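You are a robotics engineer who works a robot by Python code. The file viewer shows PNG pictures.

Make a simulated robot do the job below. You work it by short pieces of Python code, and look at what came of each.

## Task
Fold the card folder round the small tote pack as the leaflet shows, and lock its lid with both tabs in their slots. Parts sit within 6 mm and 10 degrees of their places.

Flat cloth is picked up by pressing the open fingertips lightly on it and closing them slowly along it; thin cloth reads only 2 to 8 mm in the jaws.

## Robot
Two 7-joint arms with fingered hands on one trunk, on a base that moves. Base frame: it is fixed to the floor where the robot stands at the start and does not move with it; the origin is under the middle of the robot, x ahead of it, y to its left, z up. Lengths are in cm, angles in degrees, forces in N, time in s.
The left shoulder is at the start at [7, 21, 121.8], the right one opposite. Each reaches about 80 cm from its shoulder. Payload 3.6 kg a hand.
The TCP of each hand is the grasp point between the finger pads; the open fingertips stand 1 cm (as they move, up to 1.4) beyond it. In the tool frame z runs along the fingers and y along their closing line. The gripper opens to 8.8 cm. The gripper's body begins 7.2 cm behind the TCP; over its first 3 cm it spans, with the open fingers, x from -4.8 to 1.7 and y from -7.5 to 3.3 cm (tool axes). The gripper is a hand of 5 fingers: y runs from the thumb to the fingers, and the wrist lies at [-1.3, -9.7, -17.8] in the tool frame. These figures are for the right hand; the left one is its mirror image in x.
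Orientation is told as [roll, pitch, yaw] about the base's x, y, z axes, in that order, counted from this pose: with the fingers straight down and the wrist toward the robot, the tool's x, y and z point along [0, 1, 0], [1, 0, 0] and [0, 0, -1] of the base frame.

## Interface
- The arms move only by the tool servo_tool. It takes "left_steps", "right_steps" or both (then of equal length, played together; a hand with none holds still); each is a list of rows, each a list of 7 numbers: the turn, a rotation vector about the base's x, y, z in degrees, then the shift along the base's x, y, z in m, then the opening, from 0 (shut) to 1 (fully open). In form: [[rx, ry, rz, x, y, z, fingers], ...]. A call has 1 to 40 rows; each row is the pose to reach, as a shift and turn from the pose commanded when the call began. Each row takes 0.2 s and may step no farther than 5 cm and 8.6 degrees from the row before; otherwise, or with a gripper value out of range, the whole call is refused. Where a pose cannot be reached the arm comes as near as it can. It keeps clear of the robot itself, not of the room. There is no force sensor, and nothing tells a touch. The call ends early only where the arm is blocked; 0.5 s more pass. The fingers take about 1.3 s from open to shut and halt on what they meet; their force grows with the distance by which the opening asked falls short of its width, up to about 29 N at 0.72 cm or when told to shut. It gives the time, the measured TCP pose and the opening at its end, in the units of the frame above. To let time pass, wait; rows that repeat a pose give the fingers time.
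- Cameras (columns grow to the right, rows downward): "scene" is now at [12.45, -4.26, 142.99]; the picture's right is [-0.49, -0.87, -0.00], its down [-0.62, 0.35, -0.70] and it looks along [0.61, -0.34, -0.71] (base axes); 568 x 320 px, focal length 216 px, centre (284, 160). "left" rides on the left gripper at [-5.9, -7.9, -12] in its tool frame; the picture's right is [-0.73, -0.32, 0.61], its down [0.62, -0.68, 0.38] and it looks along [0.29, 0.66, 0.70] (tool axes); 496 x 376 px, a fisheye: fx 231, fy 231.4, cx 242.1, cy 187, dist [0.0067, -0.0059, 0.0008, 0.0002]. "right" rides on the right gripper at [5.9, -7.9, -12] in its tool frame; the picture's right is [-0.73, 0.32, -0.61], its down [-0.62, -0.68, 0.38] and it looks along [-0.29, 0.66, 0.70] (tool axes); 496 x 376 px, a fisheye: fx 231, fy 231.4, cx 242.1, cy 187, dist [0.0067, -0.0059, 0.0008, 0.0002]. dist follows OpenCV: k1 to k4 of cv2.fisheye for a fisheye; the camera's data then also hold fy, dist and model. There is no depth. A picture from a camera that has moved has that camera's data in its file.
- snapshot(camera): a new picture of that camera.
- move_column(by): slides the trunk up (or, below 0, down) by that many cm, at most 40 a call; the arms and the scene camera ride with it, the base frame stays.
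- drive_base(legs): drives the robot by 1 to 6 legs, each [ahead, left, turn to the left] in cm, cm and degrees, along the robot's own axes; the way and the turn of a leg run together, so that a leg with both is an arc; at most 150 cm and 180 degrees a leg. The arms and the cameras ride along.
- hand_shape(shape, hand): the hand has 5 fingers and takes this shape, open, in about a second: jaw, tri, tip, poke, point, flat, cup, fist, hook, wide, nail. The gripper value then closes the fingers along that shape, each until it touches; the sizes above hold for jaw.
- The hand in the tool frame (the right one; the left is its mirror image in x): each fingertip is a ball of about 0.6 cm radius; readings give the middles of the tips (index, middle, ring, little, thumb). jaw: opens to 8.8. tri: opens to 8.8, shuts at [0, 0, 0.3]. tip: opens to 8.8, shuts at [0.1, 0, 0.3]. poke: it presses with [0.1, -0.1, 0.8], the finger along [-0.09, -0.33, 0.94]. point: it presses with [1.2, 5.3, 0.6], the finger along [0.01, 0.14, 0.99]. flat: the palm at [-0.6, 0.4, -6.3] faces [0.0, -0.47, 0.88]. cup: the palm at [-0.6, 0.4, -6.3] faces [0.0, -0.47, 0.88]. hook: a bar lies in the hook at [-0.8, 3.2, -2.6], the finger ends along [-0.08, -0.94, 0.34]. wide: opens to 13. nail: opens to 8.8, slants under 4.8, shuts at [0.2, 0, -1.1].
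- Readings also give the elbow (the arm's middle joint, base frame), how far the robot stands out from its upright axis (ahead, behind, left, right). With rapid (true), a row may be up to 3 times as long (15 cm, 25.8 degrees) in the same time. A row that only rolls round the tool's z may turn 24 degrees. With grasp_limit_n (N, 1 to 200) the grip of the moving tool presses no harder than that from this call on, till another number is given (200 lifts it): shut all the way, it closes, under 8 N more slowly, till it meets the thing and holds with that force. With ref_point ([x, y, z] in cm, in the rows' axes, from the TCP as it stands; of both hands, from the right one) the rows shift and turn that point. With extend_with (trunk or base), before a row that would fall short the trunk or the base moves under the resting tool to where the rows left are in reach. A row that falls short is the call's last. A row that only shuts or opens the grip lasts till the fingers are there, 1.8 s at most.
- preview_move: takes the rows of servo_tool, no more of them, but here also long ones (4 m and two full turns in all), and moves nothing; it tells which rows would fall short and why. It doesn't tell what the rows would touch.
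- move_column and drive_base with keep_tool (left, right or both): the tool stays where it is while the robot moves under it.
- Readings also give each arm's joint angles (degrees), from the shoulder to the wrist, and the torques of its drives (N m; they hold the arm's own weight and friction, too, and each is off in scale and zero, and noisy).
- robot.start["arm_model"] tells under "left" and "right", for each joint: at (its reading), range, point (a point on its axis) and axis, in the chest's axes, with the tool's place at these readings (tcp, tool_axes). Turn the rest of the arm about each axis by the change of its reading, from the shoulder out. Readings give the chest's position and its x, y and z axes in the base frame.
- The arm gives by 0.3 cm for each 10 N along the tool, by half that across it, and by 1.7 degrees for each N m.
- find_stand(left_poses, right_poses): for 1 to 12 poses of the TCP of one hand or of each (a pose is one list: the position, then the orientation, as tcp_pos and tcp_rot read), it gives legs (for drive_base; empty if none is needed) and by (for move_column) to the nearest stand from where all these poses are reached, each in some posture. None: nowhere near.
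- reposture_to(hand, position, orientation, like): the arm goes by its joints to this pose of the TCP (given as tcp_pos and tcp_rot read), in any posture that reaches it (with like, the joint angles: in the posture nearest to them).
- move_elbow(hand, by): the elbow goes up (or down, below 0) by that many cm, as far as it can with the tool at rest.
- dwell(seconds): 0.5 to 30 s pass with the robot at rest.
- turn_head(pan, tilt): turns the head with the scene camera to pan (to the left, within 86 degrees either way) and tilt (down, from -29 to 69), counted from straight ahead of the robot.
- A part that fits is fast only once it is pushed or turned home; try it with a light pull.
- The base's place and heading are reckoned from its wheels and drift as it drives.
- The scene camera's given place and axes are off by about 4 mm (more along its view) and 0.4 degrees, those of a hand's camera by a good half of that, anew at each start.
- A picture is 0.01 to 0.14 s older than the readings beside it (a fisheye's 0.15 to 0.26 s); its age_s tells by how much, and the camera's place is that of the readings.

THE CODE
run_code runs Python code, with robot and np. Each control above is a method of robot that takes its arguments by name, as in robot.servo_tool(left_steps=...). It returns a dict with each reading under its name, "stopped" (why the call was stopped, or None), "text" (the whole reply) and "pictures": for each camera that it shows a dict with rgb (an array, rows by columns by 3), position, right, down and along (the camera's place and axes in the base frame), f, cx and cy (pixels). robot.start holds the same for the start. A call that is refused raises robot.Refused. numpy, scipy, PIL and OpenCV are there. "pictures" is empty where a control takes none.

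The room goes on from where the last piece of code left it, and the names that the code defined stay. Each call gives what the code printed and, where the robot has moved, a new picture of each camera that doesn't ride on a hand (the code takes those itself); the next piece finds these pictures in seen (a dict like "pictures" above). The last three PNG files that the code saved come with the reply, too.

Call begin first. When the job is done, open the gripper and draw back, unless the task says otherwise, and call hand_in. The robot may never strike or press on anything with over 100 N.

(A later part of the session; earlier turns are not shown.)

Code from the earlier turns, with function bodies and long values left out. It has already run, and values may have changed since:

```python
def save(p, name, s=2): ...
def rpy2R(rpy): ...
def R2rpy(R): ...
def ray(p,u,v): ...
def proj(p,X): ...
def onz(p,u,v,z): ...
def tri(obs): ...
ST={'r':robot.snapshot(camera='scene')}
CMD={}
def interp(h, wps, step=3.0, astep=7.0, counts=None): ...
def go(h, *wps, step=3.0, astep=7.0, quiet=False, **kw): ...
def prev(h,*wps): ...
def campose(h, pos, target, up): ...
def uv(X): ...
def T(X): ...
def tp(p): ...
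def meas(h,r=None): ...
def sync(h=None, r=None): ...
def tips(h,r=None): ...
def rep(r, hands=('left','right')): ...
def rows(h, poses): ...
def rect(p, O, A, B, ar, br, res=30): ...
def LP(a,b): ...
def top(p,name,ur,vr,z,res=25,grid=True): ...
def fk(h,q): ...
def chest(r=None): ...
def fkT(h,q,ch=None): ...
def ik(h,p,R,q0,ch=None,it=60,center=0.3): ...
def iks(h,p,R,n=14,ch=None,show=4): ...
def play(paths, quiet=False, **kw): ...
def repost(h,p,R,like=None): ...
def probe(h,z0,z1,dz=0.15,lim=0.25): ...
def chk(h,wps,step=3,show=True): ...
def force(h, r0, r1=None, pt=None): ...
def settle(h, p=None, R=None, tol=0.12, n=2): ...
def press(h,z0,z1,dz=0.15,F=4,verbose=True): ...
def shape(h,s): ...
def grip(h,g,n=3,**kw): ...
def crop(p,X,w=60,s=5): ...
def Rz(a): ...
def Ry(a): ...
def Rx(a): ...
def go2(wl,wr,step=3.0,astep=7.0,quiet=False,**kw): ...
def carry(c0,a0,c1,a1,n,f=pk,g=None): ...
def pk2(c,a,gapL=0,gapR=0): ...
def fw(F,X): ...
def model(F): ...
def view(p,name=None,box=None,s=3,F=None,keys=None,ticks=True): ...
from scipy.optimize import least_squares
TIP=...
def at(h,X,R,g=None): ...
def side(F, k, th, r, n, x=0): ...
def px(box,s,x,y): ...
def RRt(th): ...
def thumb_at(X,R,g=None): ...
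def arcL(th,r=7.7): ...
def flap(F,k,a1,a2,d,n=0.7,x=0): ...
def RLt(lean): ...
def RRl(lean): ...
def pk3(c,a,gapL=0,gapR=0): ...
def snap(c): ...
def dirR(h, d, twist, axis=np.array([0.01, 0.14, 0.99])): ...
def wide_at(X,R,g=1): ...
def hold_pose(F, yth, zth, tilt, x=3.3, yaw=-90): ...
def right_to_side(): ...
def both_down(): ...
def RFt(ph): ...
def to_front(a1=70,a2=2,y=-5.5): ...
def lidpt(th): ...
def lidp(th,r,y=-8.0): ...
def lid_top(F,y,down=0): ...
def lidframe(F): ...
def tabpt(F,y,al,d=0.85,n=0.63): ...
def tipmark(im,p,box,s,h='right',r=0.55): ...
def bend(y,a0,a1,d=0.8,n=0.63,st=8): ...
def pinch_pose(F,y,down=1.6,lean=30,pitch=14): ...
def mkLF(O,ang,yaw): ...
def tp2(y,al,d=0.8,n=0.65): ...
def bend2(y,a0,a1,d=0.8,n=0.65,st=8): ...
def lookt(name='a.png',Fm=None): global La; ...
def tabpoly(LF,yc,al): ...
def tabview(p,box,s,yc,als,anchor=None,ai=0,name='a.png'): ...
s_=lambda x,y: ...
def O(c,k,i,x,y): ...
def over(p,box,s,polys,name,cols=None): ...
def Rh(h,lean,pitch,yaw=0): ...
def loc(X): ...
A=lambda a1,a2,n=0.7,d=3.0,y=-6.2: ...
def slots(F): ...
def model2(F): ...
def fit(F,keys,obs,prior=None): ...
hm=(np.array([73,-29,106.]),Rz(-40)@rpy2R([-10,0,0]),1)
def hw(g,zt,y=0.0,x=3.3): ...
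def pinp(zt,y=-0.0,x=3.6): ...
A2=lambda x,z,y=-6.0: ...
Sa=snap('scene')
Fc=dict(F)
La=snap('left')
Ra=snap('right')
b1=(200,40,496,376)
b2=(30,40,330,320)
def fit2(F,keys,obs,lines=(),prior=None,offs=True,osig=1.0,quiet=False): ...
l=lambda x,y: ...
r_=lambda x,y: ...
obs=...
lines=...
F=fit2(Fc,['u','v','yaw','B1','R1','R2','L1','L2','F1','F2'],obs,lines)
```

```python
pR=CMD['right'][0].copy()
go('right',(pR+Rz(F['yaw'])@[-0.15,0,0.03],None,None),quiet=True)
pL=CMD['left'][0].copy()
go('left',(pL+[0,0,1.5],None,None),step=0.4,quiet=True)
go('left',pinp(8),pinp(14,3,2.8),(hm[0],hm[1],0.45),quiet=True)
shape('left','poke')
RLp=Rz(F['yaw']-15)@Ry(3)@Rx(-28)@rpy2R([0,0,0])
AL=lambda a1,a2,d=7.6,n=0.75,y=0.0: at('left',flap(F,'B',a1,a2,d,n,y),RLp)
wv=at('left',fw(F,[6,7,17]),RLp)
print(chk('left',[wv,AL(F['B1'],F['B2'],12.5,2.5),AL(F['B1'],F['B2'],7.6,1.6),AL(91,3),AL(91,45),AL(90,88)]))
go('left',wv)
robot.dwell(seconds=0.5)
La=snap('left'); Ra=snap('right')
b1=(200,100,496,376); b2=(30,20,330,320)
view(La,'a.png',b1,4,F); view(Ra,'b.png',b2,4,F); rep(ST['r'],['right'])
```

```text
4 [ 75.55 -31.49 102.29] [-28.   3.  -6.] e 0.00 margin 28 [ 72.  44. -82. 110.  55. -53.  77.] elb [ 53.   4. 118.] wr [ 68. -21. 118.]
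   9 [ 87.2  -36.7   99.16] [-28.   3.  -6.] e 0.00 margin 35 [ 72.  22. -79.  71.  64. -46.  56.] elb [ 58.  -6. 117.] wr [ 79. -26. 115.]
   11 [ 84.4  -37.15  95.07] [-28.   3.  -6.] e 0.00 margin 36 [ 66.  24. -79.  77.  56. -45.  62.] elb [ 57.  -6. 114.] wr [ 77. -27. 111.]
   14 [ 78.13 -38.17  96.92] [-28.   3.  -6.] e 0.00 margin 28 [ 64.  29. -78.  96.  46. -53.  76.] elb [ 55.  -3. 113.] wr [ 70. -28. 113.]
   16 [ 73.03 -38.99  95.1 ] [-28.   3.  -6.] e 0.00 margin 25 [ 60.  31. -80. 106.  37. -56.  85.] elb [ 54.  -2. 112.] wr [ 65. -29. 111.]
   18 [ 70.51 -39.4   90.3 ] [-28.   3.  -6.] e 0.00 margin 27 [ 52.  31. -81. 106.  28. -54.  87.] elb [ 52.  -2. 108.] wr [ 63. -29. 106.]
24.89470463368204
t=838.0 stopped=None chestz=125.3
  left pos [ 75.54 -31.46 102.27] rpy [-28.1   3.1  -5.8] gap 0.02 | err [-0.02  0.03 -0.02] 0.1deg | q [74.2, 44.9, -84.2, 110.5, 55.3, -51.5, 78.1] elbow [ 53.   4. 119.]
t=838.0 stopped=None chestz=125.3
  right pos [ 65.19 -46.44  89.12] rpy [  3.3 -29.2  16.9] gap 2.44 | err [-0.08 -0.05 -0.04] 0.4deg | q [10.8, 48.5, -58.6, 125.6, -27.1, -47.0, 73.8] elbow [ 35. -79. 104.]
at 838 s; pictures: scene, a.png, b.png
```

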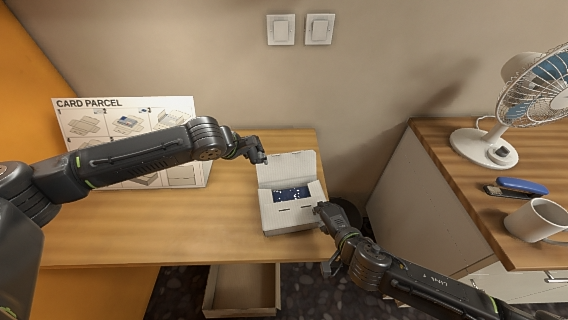

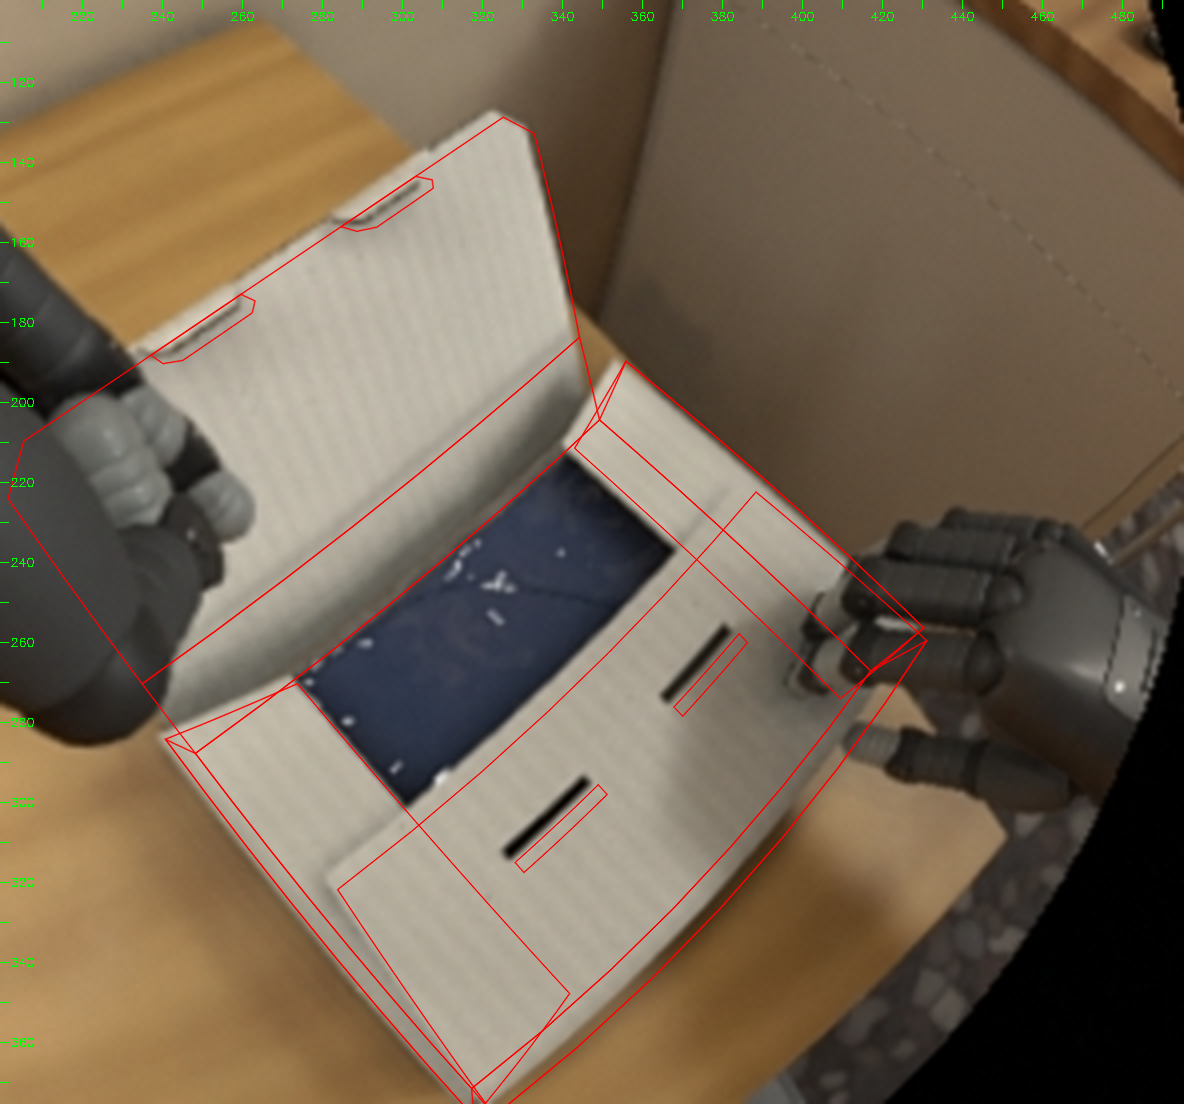

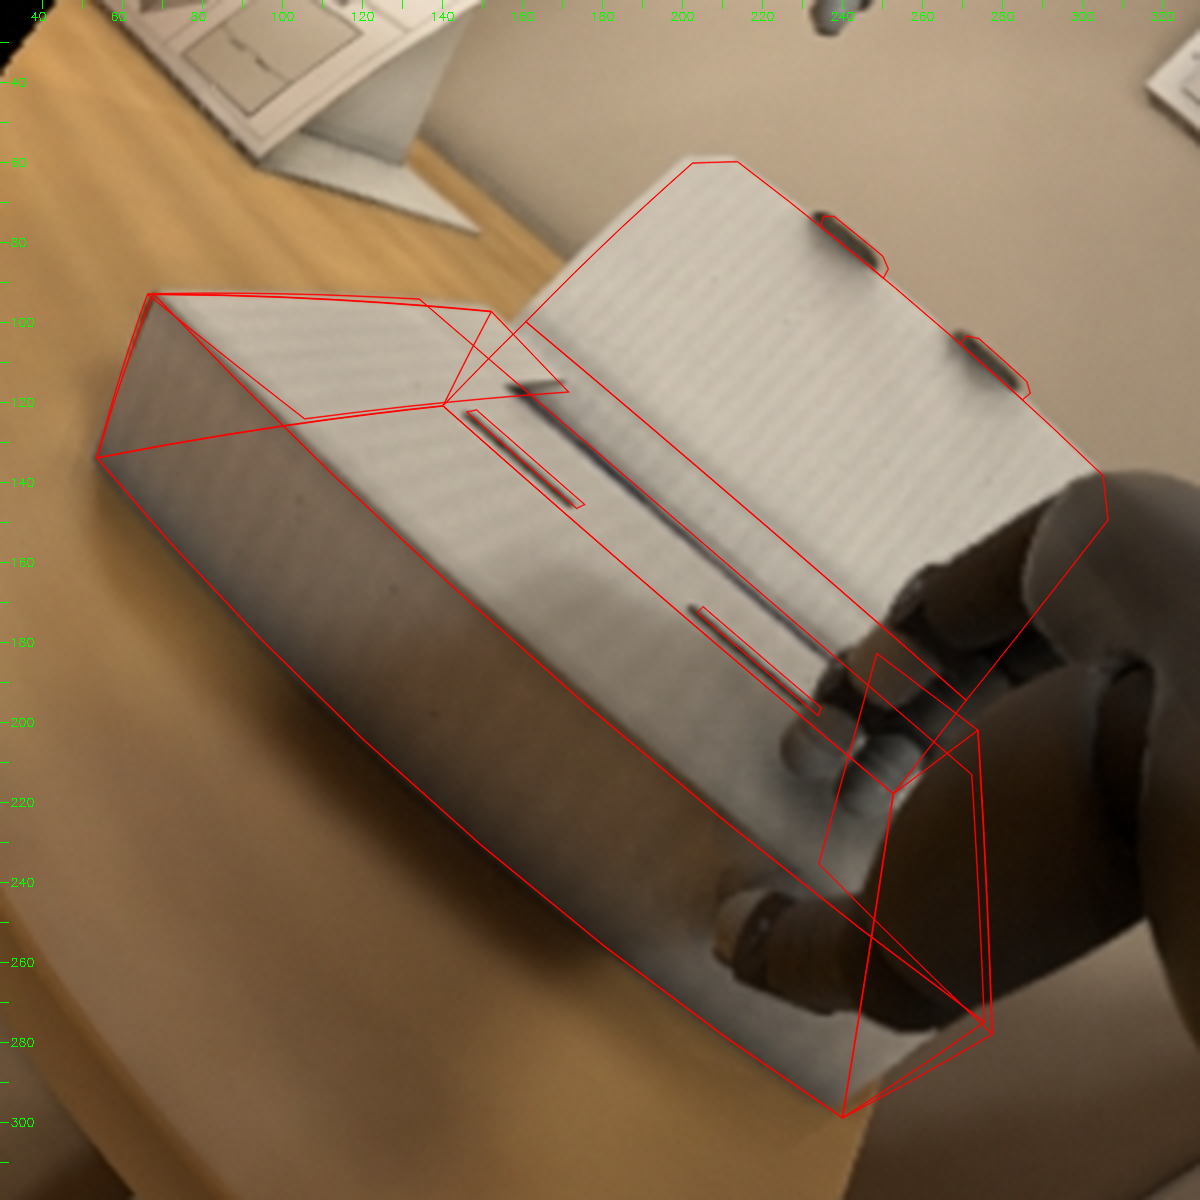

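```python
l=lambda x,y:(La,)+px(b1,4,x,y); r_=lambda x,y:(Ra,)+px(b2,4,x,y)
obs=[O(l,'SLe',0,506,856),O(l,'SLe',1,587,778),O(l,'SRe',0,663,699),O(l,'SRe',1,728,626),O(l,'Ff',1,326,876),O(l,'Lw',2,157,736),O(l,'Lf',2,290,678),O(l,'Rw',2,618,358),O(l,'Rf',2,560,446),O(l,'Bf',3,494,109),O(l,'Bf',4,526,126),
     O(r_,'Fw',0,96,457),O(r_,'Fw',1,155,291),O(r_,'Fw',3,836,1107),O(r_,'SLe',0,466,412),O(r_,'SLe',1,573,506),O(r_,'SRe',0,690,607),O(r_,'Lw',2,486,307),O(r_,'Bf',2,738,157),O(r_,'Bf',1,688,157)]
lines=[O(l,'Ff',(1,2),673,549),O(l,'Rf',(1,2),673,549),O(l,'Lf',(1,2),405,808),O(l,'Fw',(1,2),790,808),O(l,'Fw',(1,2),600,1010)]
F=fit2(F,['u','v','yaw','B1','R1','R2','L1','L2','F1','F2'],obs,lines)
yP=-1.0
go('left',AL(F['B1'],F['B2'],12.5,2.5,y=yP),quiet=True); go('left',AL(F['B1'],F['B2'],7.6,1.6,y=yP),step=1.0,quiet=True)
path=[(F['B1'],F['B2']),(70,6),(80,9),(90,14),(91,22),(91,30),(91,38),(91,46),(91,54),(91,60)]
go('left',*[AL(a,b,y=yP) for a,b in path],step=0.6,quiet=True)
robot.dwell(seconds=0.5)
La=snap('left'); Ra=snap('right')
Fc=dict(F); Fc.update(B1=91,B2=60)
b1=(200,100,496,376); b2=(80,40,330,260)
view(La,'a.png',b1,4,Fc); view(Ra,'b.png',b2,5,Fc)
```

```text
{'u': 70.83, 'v': -39.41, 'yaw': 9.6, 'B1': 61.76, 'R1': 85.18, 'R2': 97.86, 'L1': 83.09, 'L2': 96.89, 'F1': 88.81, 'F2': 89.13} off [-0.1 -1.7 -0.4 -0. ] res [-0.  -0.   0.4  0.1  0.2  0.5  0.1  0.4 -0.2  0.5  0.2 -0.5 -0.2 -0.2 -0.9 -0.5  0.4  0.3  0.2  0.4 -0.   0.2 -0.3 -0.8  1.1 -0.3  0.4  0.1  0.4  0.4  0.4
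  0.2  0.4  0.2  0.1  0.2 -1.7 -0.1 -0.4  0.3  1.8  0.2 -0.5 -0.8 -0.8 -0.1 -1.7 -0.4 -0. ]
at 848 s; pictures: scene, a.png, b.png
```

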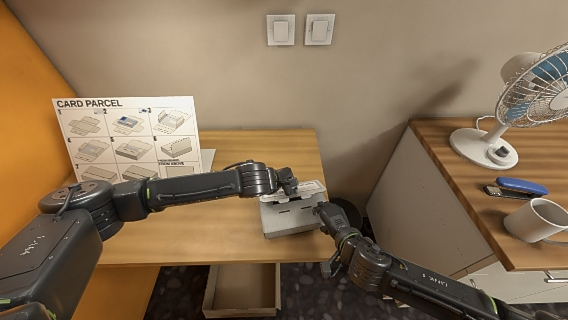

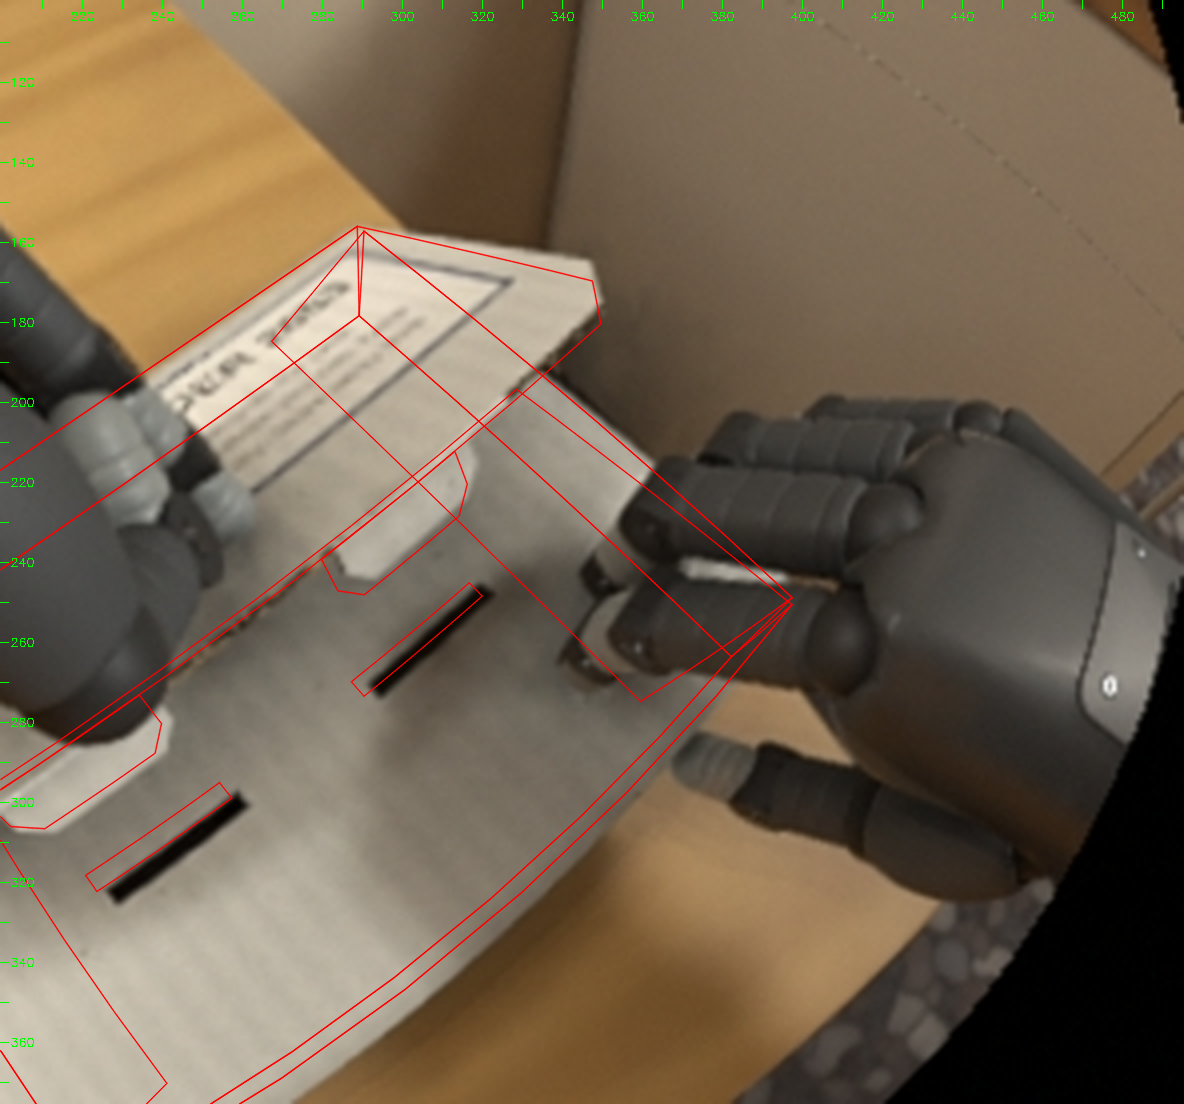

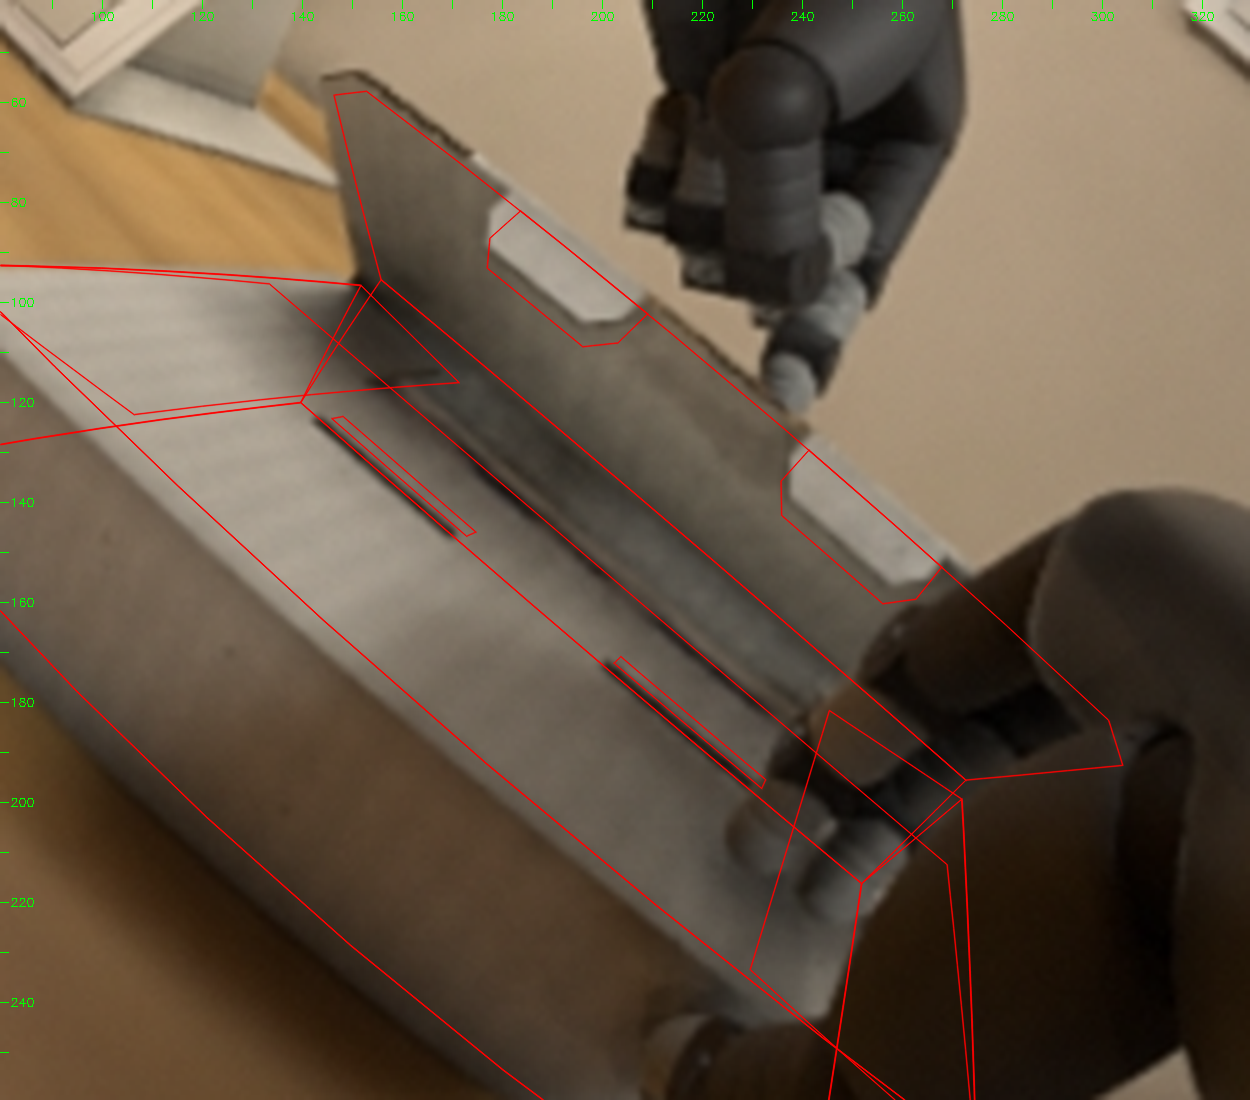

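```python
l=lambda x,y:(La,)+px(b1,4,x,y); r_=lambda x,y:(Ra,)+px(b2,5,x,y)
obs=[O(l,'SLe',0,112,899),O(l,'SLe',1,243,798),O(l,'SRe',0,374,693),O(l,'SRe',1,489,588),O(l,'Bf',5,358,227),O(l,'Bf',4,591,261),O(l,'Bf',3,604,300),O(l,'TR',2,345,578),O(l,'TR',3,457,512),O(l,'TR',0,325,548),O(l,'TL',2,15,826),
     O(r_,'SLe',0,316,419),O(r_,'SLe',1,455,538),O(r_,'SRe',0,605,661),O(r_,'Bf',1,322,78),O(r_,'Bf',2,356,72),O(r_,'TL',2,490,243),O(r_,'TL',3,585,321),O(r_,'TR',2,790,493),O(r_,'TR',3,890,583),O(r_,'Bf',0,362,275)]
lines=[O(l,'Fw',(1,2),660,785),O(l,'Fw',(1,2),320,1085),O(r_,'Fw',(0,3),250,925),O(r_,'Fw',(1,2),300,622)]
F=fit2(Fc,['u','v','yaw','B1','B2','F1','F2','TL','TR'],obs,lines,prior={'u':(70.7,0.2)})
print(loc(tips('left')[0]), loc(AL(F['B1'],F['B2'],y=yP)[0]+RLp@TIP[('left','poke')]), loc(CMD['left'][0]+RLp@TIP[('left','poke')]))
M=model2(F); print('slot',loc(M['SRe']),'tab',loc(M['TR'][2]))
```

```text
{'u': 70.06, 'v': -39.38, 'yaw': 10.88, 'B1': 86.02, 'B2': 61.44, 'F1': 93.85, 'F2': 83.1, 'TL': 106.91, 'TR': 100.71} off [ 1.2 -1.5 -0.9  0.9] res [-1.8  0.7 -1.1  1.7 -1.   1.6 -0.6  1.9 -0.2  0.7  0.4  0.4 -0.6  0.7  3.3  0.5 -0.9 -3.5 -1.3  0.3  4.3 -1.6 -0.1 -0.7 -0.4 -0.8 -0.2  0.1  1.1 -1.1  1.7
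 -1.3  0.2  1.5  0.5  1.5 -0.6  0.3 -0.3 -0.2 -1.2  0.1 -1.3 -1.1 -2.   1.5  1.2 -1.5 -0.9  0.9 -3.2]
[ 1.44 -1.36  8.4 ] [ 1.6  -1.    8.71] [ 1.71 -1.2   8.34]
slot [[-1.78 -1.65  4.07]
 [-1.78 -4.89  4.07]] tab [-0.85 -2.17  7.99]
at 848 s; pictures: none, as the robot has not moved
```

```python
F=dict(Fc); F.update(u=70.65,v=-39.45,yaw=10.7,F1=88.5,F2=89,TL=88,TR=88)
X0=loc(CMD['left'][0]+RLp@TIP[('left','poke')]); print(X0)
def Lf(x,y,z): return at('left',fw(F,[x,y,z]),RLp)
def Lloc(): return loc(CMD['left'][0]+RLp@TIP[('left','poke')])
for b in (60,68,76): print(b,loc(flap(F,'B',90,b,7.6,0.75,yP)))
go('left',Lf(0.5,-1.1,7.5),Lf(0.05,-1.1,6.55),step=0.35,quiet=True)
def look2(bL=(210,190,350,330),bRr=(130,90,270,220),s=8):
    global La,Ra,l,r_
    robot.dwell(seconds=0.5)
    La=snap('left'); Ra=snap('right')
    view(La,'a.png',bL,s); view(Ra,'b.png',bRr,s)
    l=lambda x,y:(La,)+px(bL,s,x,y); r_=lambda x,y:(Ra,)+px(bRr,s,x,y)
look2()
```

```text
[ 1.14 -1.01  8.34]
60 [ 1.12 -1.    8.45]
68 [ 0.56 -1.    7.54]
76 [ 0.14 -1.    6.57]
at 851 s; pictures: scene, a.png, b.png
```

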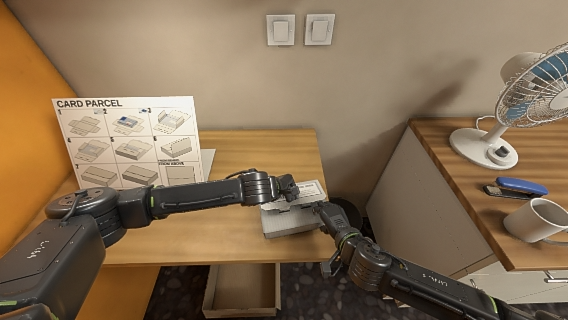

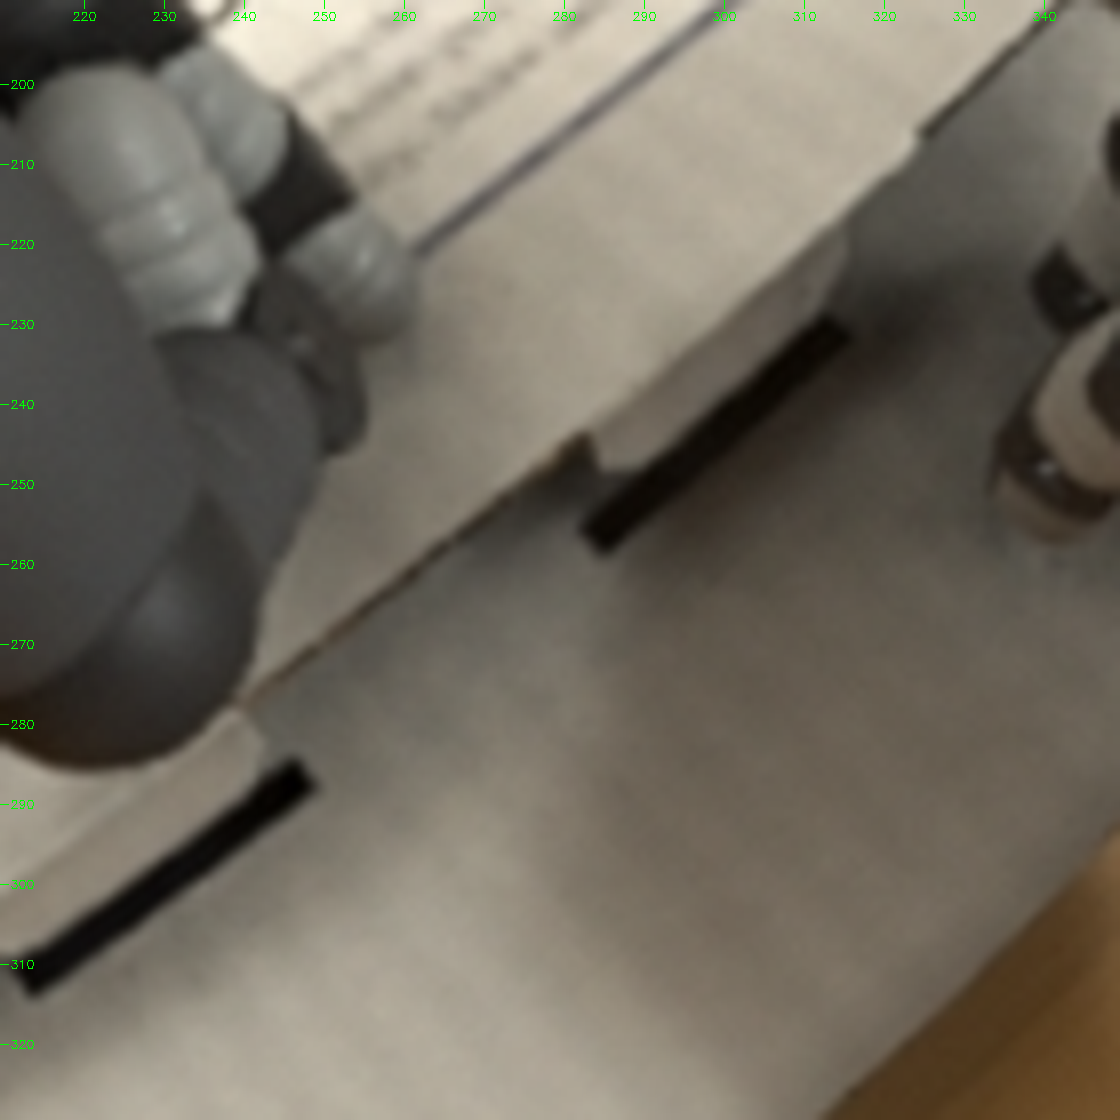

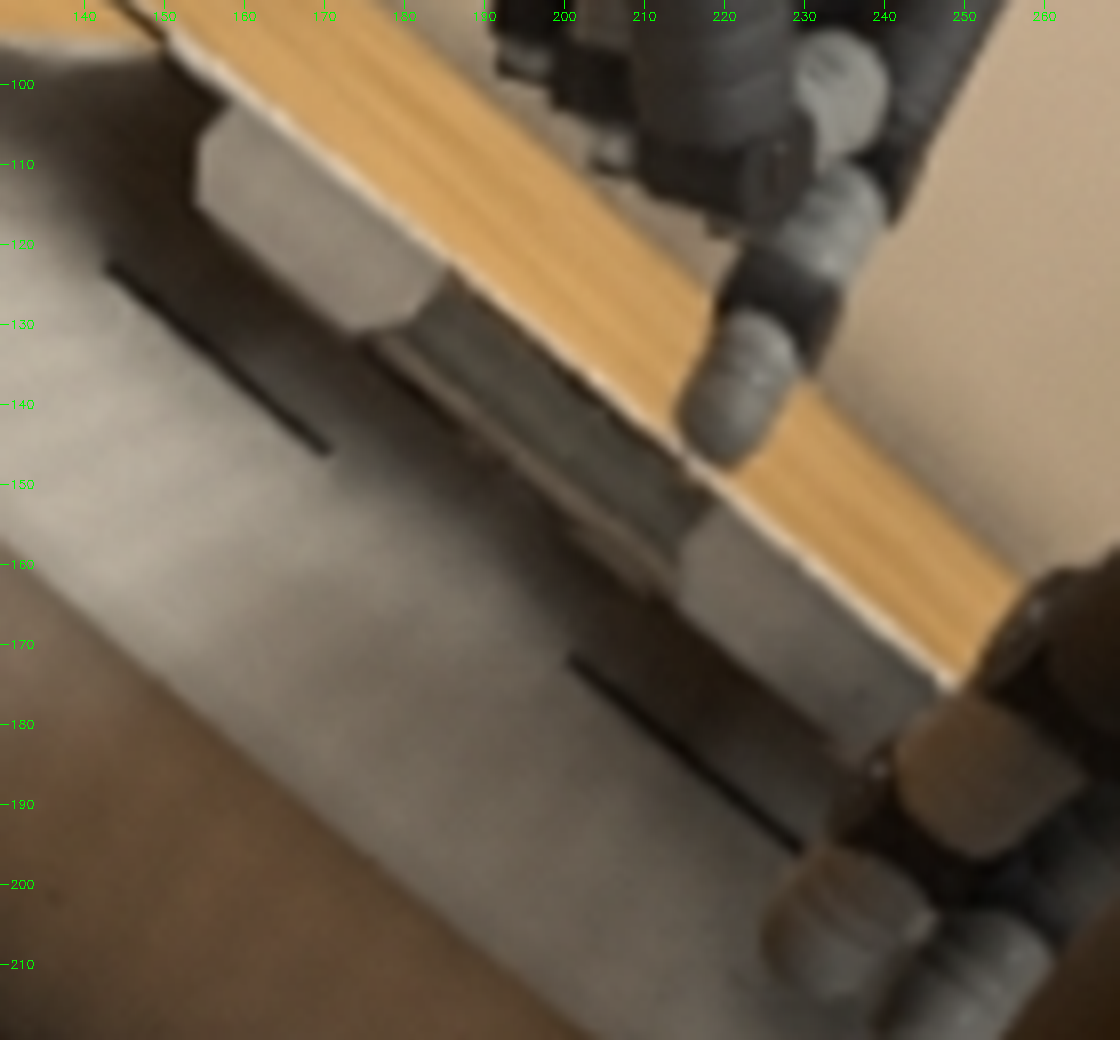

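```python
def xz(o1,o2):
    A=[];b=[]
    for p,u,v in (o1,o2):
        o,d=ray(p,u,v); o=loc(o); d=d@Rz(F['yaw']); n=np.array([-d[2],d[0]]); n/=np.linalg.norm(n); A.append(n); b.append(n@o[[0,2]])
    return np.linalg.solve(A,b)
print('slot L', xz(l(165,878),r_(219,358)), 'tab L',xz(l(150,862),r_(272,270)), 'lid edge L',xz(l(250,693),r_(450,268)))
print('slot R', xz(l(715,432),r_(690,757)), 'tab R',xz(l(725,398),r_(760,678)), 'lid edge R',xz(l(580,430),r_(720,490)))
for n,o in {'SL out':[l(25,985),r_(108,265)],'SL in':[l(305,772),r_(330,452)],'SR in':[l(592,540),r_(568,657)],'TR in':[l(640,470),r_(675,600)],'TR base in':[l(590,430),r_(722,497)],'TL base in':[l(238,705),r_(452,272)]}.items():
    X,e=tri(o); print(n,np.round(loc(X),2),e)
print(loc(La['position']),loc(Ra['position']))
```

```text
slot L [-2.2   3.98] tab L [-2.32  5.14] lid edge L [-2.    6.27]
slot R [-2.1   3.95] tab R [-2.25  5.16] lid edge R [-1.98  6.32]
SL out [-2.32  4.88  4.01] [array([-1.3,  1.6]), array([1.3, 1.1])]
SL in [-2.23  1.65  4.02] [array([-1.4,  1.6]), array([1.6, 1. ])]
SR in [-2.18 -1.7   4.01] [array([-1.8,  2.1]), array([2.2, 1.1])]
TR in [-2.32 -2.17  5.29] [array([-2. ,  2.2]), array([2.3, 1. ])]
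TR base in [-2.08 -1.85  6.35] [array([-2. ,  2.2]), array([2.2, 1. ])]
TL base in [-2.07  1.76  6.3 ] [array([-1.8,  2.1]), array([1.8, 1.2])]
[-6.68  1.46 20.64] [-20.14  -2.08  10.98]
at 851 s; pictures: none, as the robot has not moved
```

```python
go('left',Lf(0.1,-1.1,6.2),Lf(0.15,-1.1,5.9),step=0.2,quiet=True)
look2(); print(loc(tips('left')[0]))
```

```text
[ 0.02 -1.09  5.86]
at 853 s; pictures: scene, a.png, b.png
```

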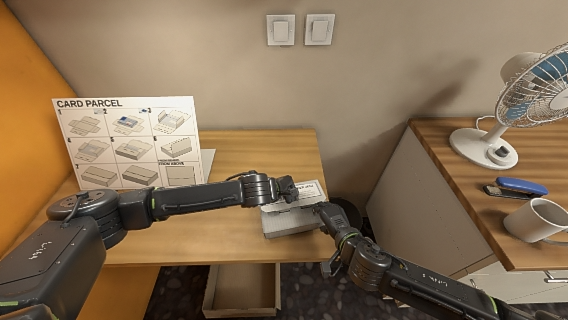

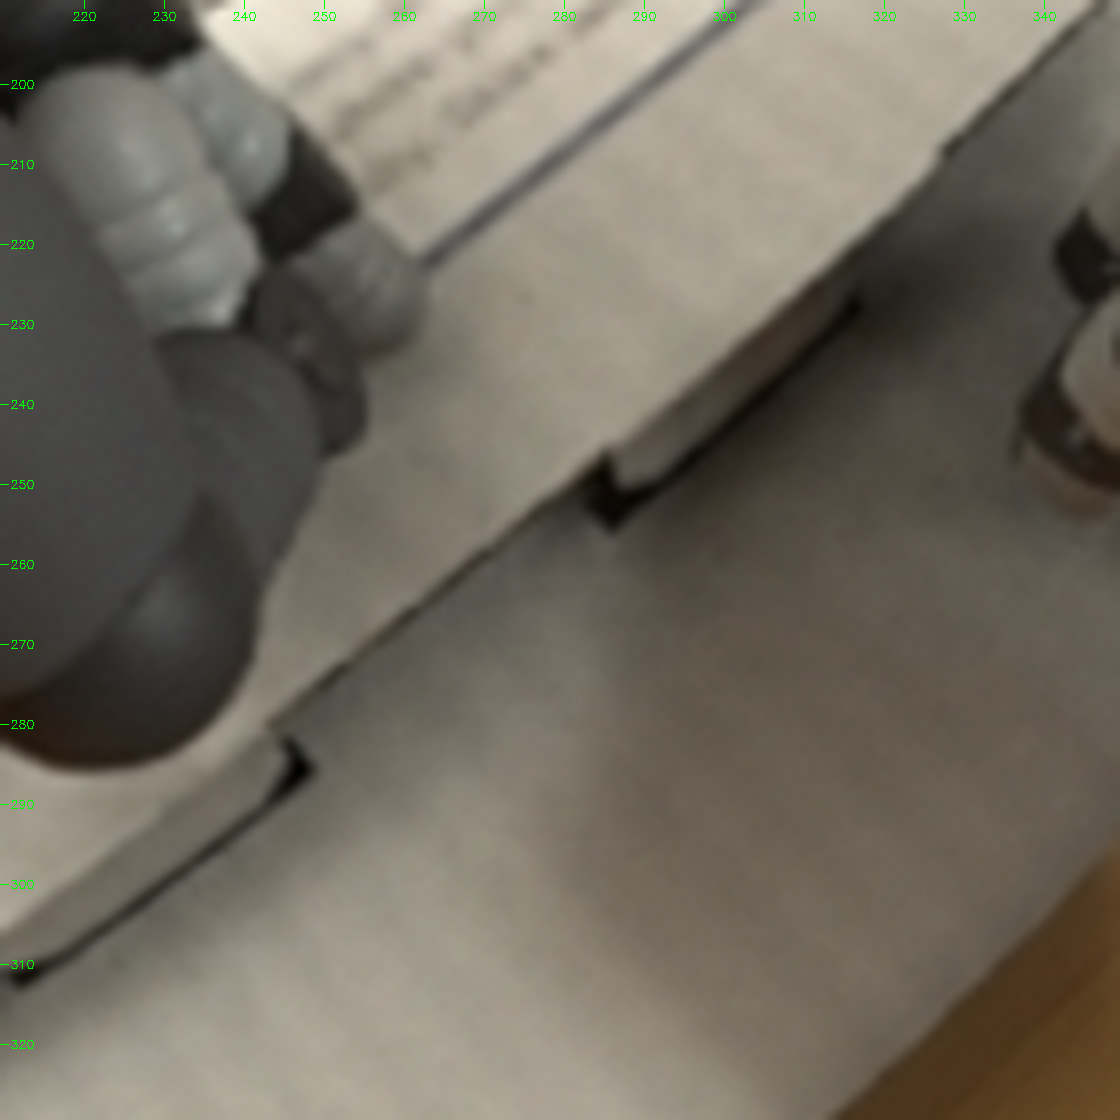

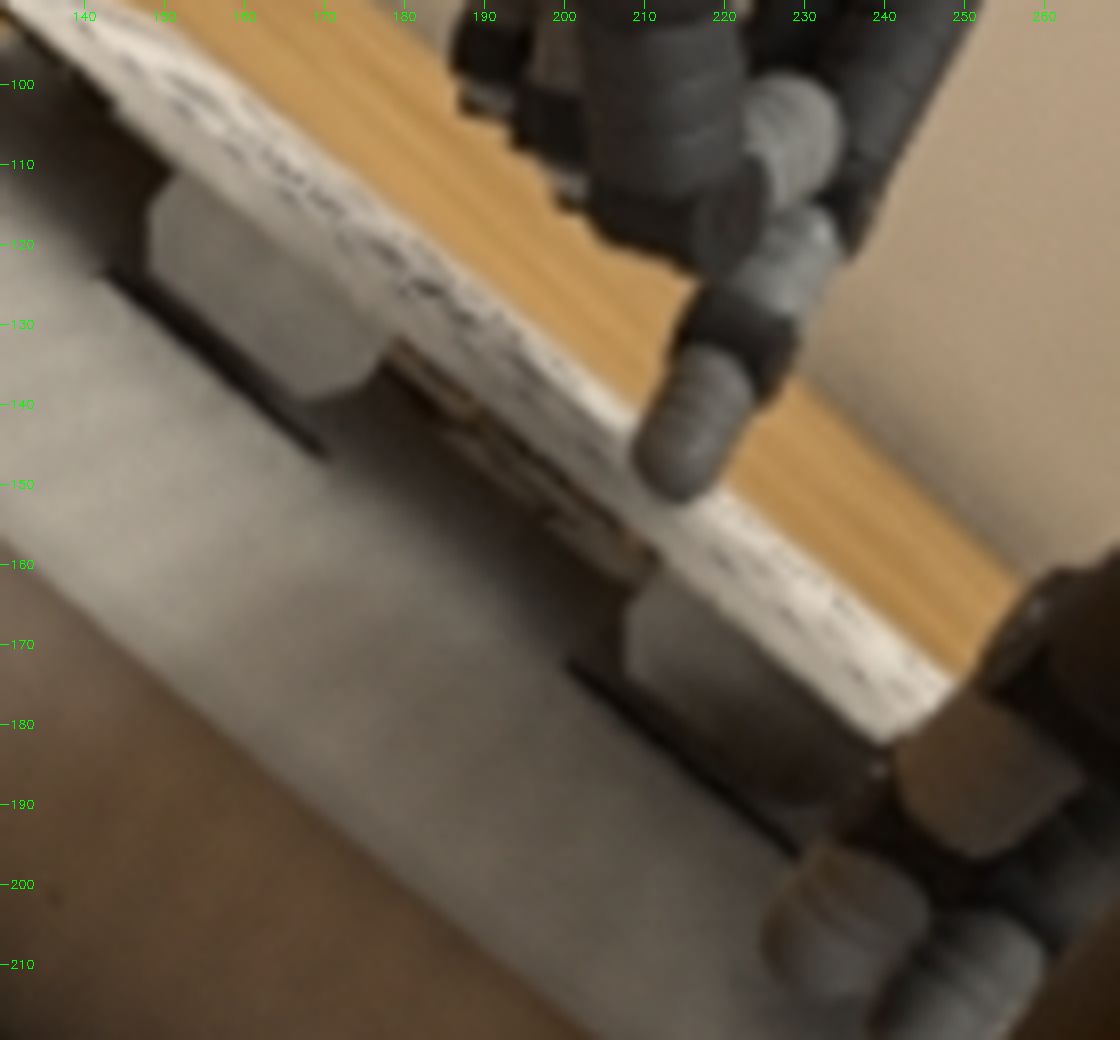

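```python
print('slot L', xz(l(165,862),r_(217,364)), 'tab L',xz(l(160,868),r_(228,335)))
go('left',Lf(0.3,-1.1,5.82),Lf(0.42,-1.1,5.72),step=0.1,quiet=True)
look2(); print(loc(tips('left')[0]))
```

```text
slot L [-2.26  3.91] tab L [-2.38  4.28]
[ 0.55 -1.12  5.54]
at 855 s; pictures: scene, a.png, b.png
```

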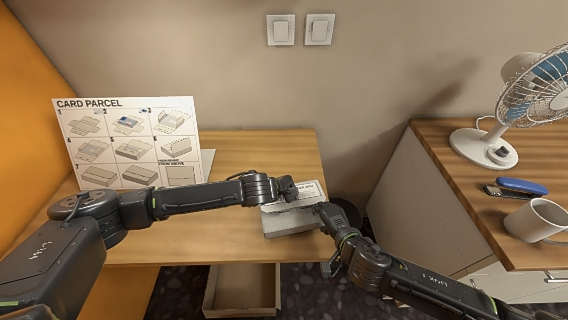

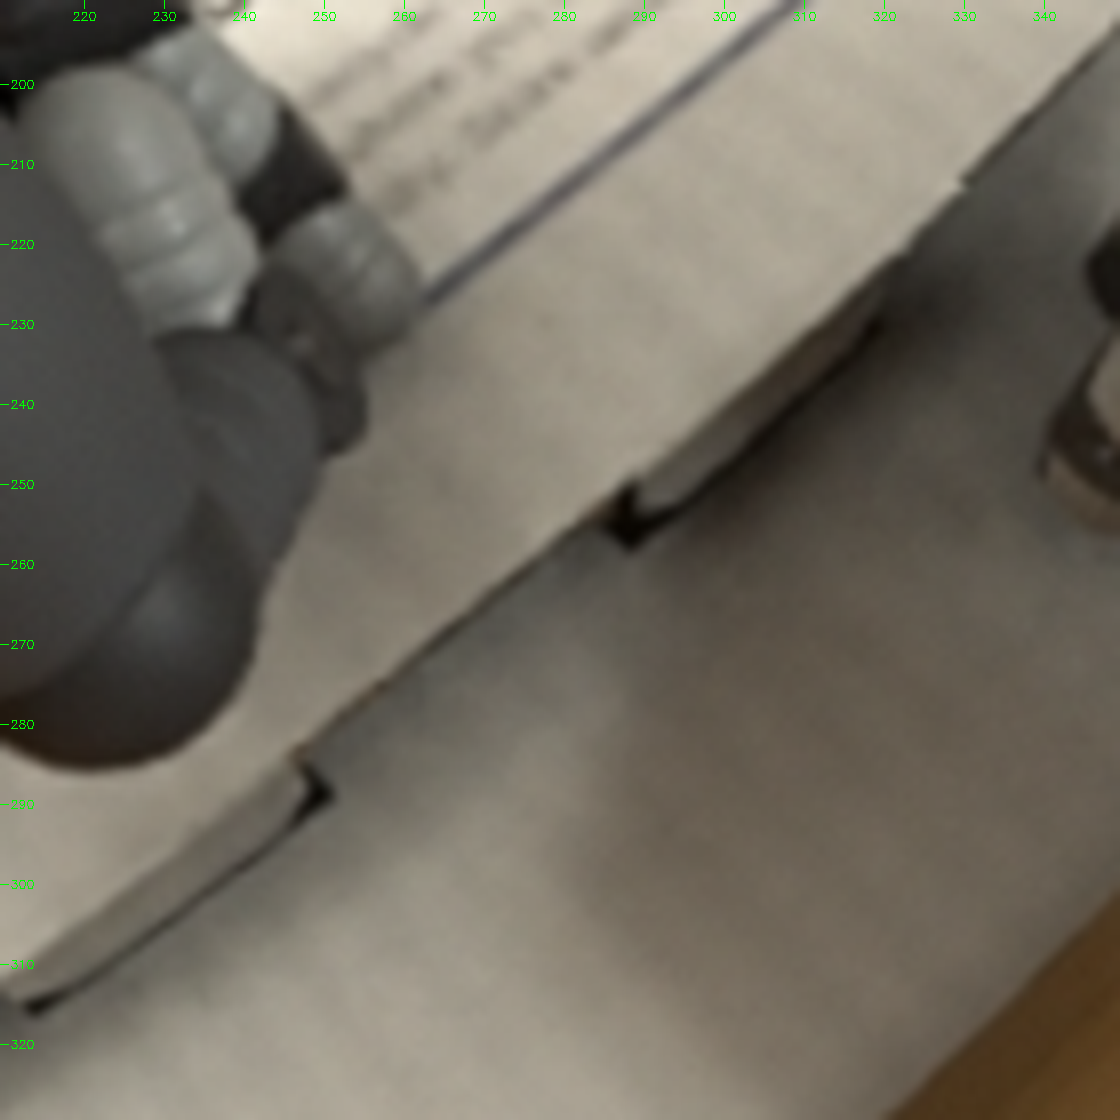

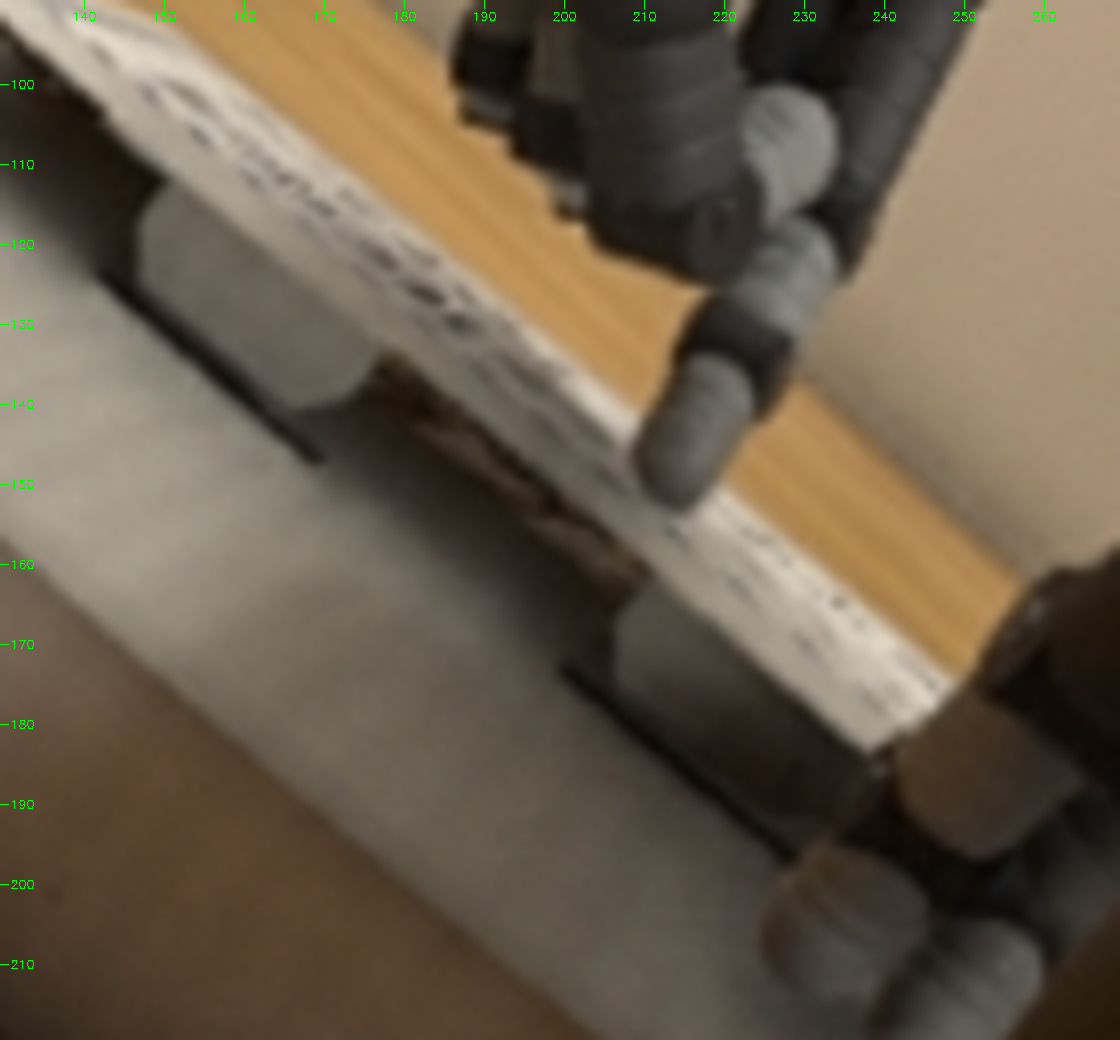

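```python
pR=CMD['right'][0].copy(); print(meas('right')[0]-pR)
go('right',(pR+Rz(F['yaw'])@[-0.25,0,0.0],None,None),step=0.13,quiet=True)
look2(); print(loc(tips('left')[0]),meas('right')[0]-pR)
```

```text
[-0.08 -0.04  0.  ]
[ 0.34 -0.97  5.76] [-0.21 -0.03 -0.01]
at 857 s; pictures: scene, a.png, b.png
```

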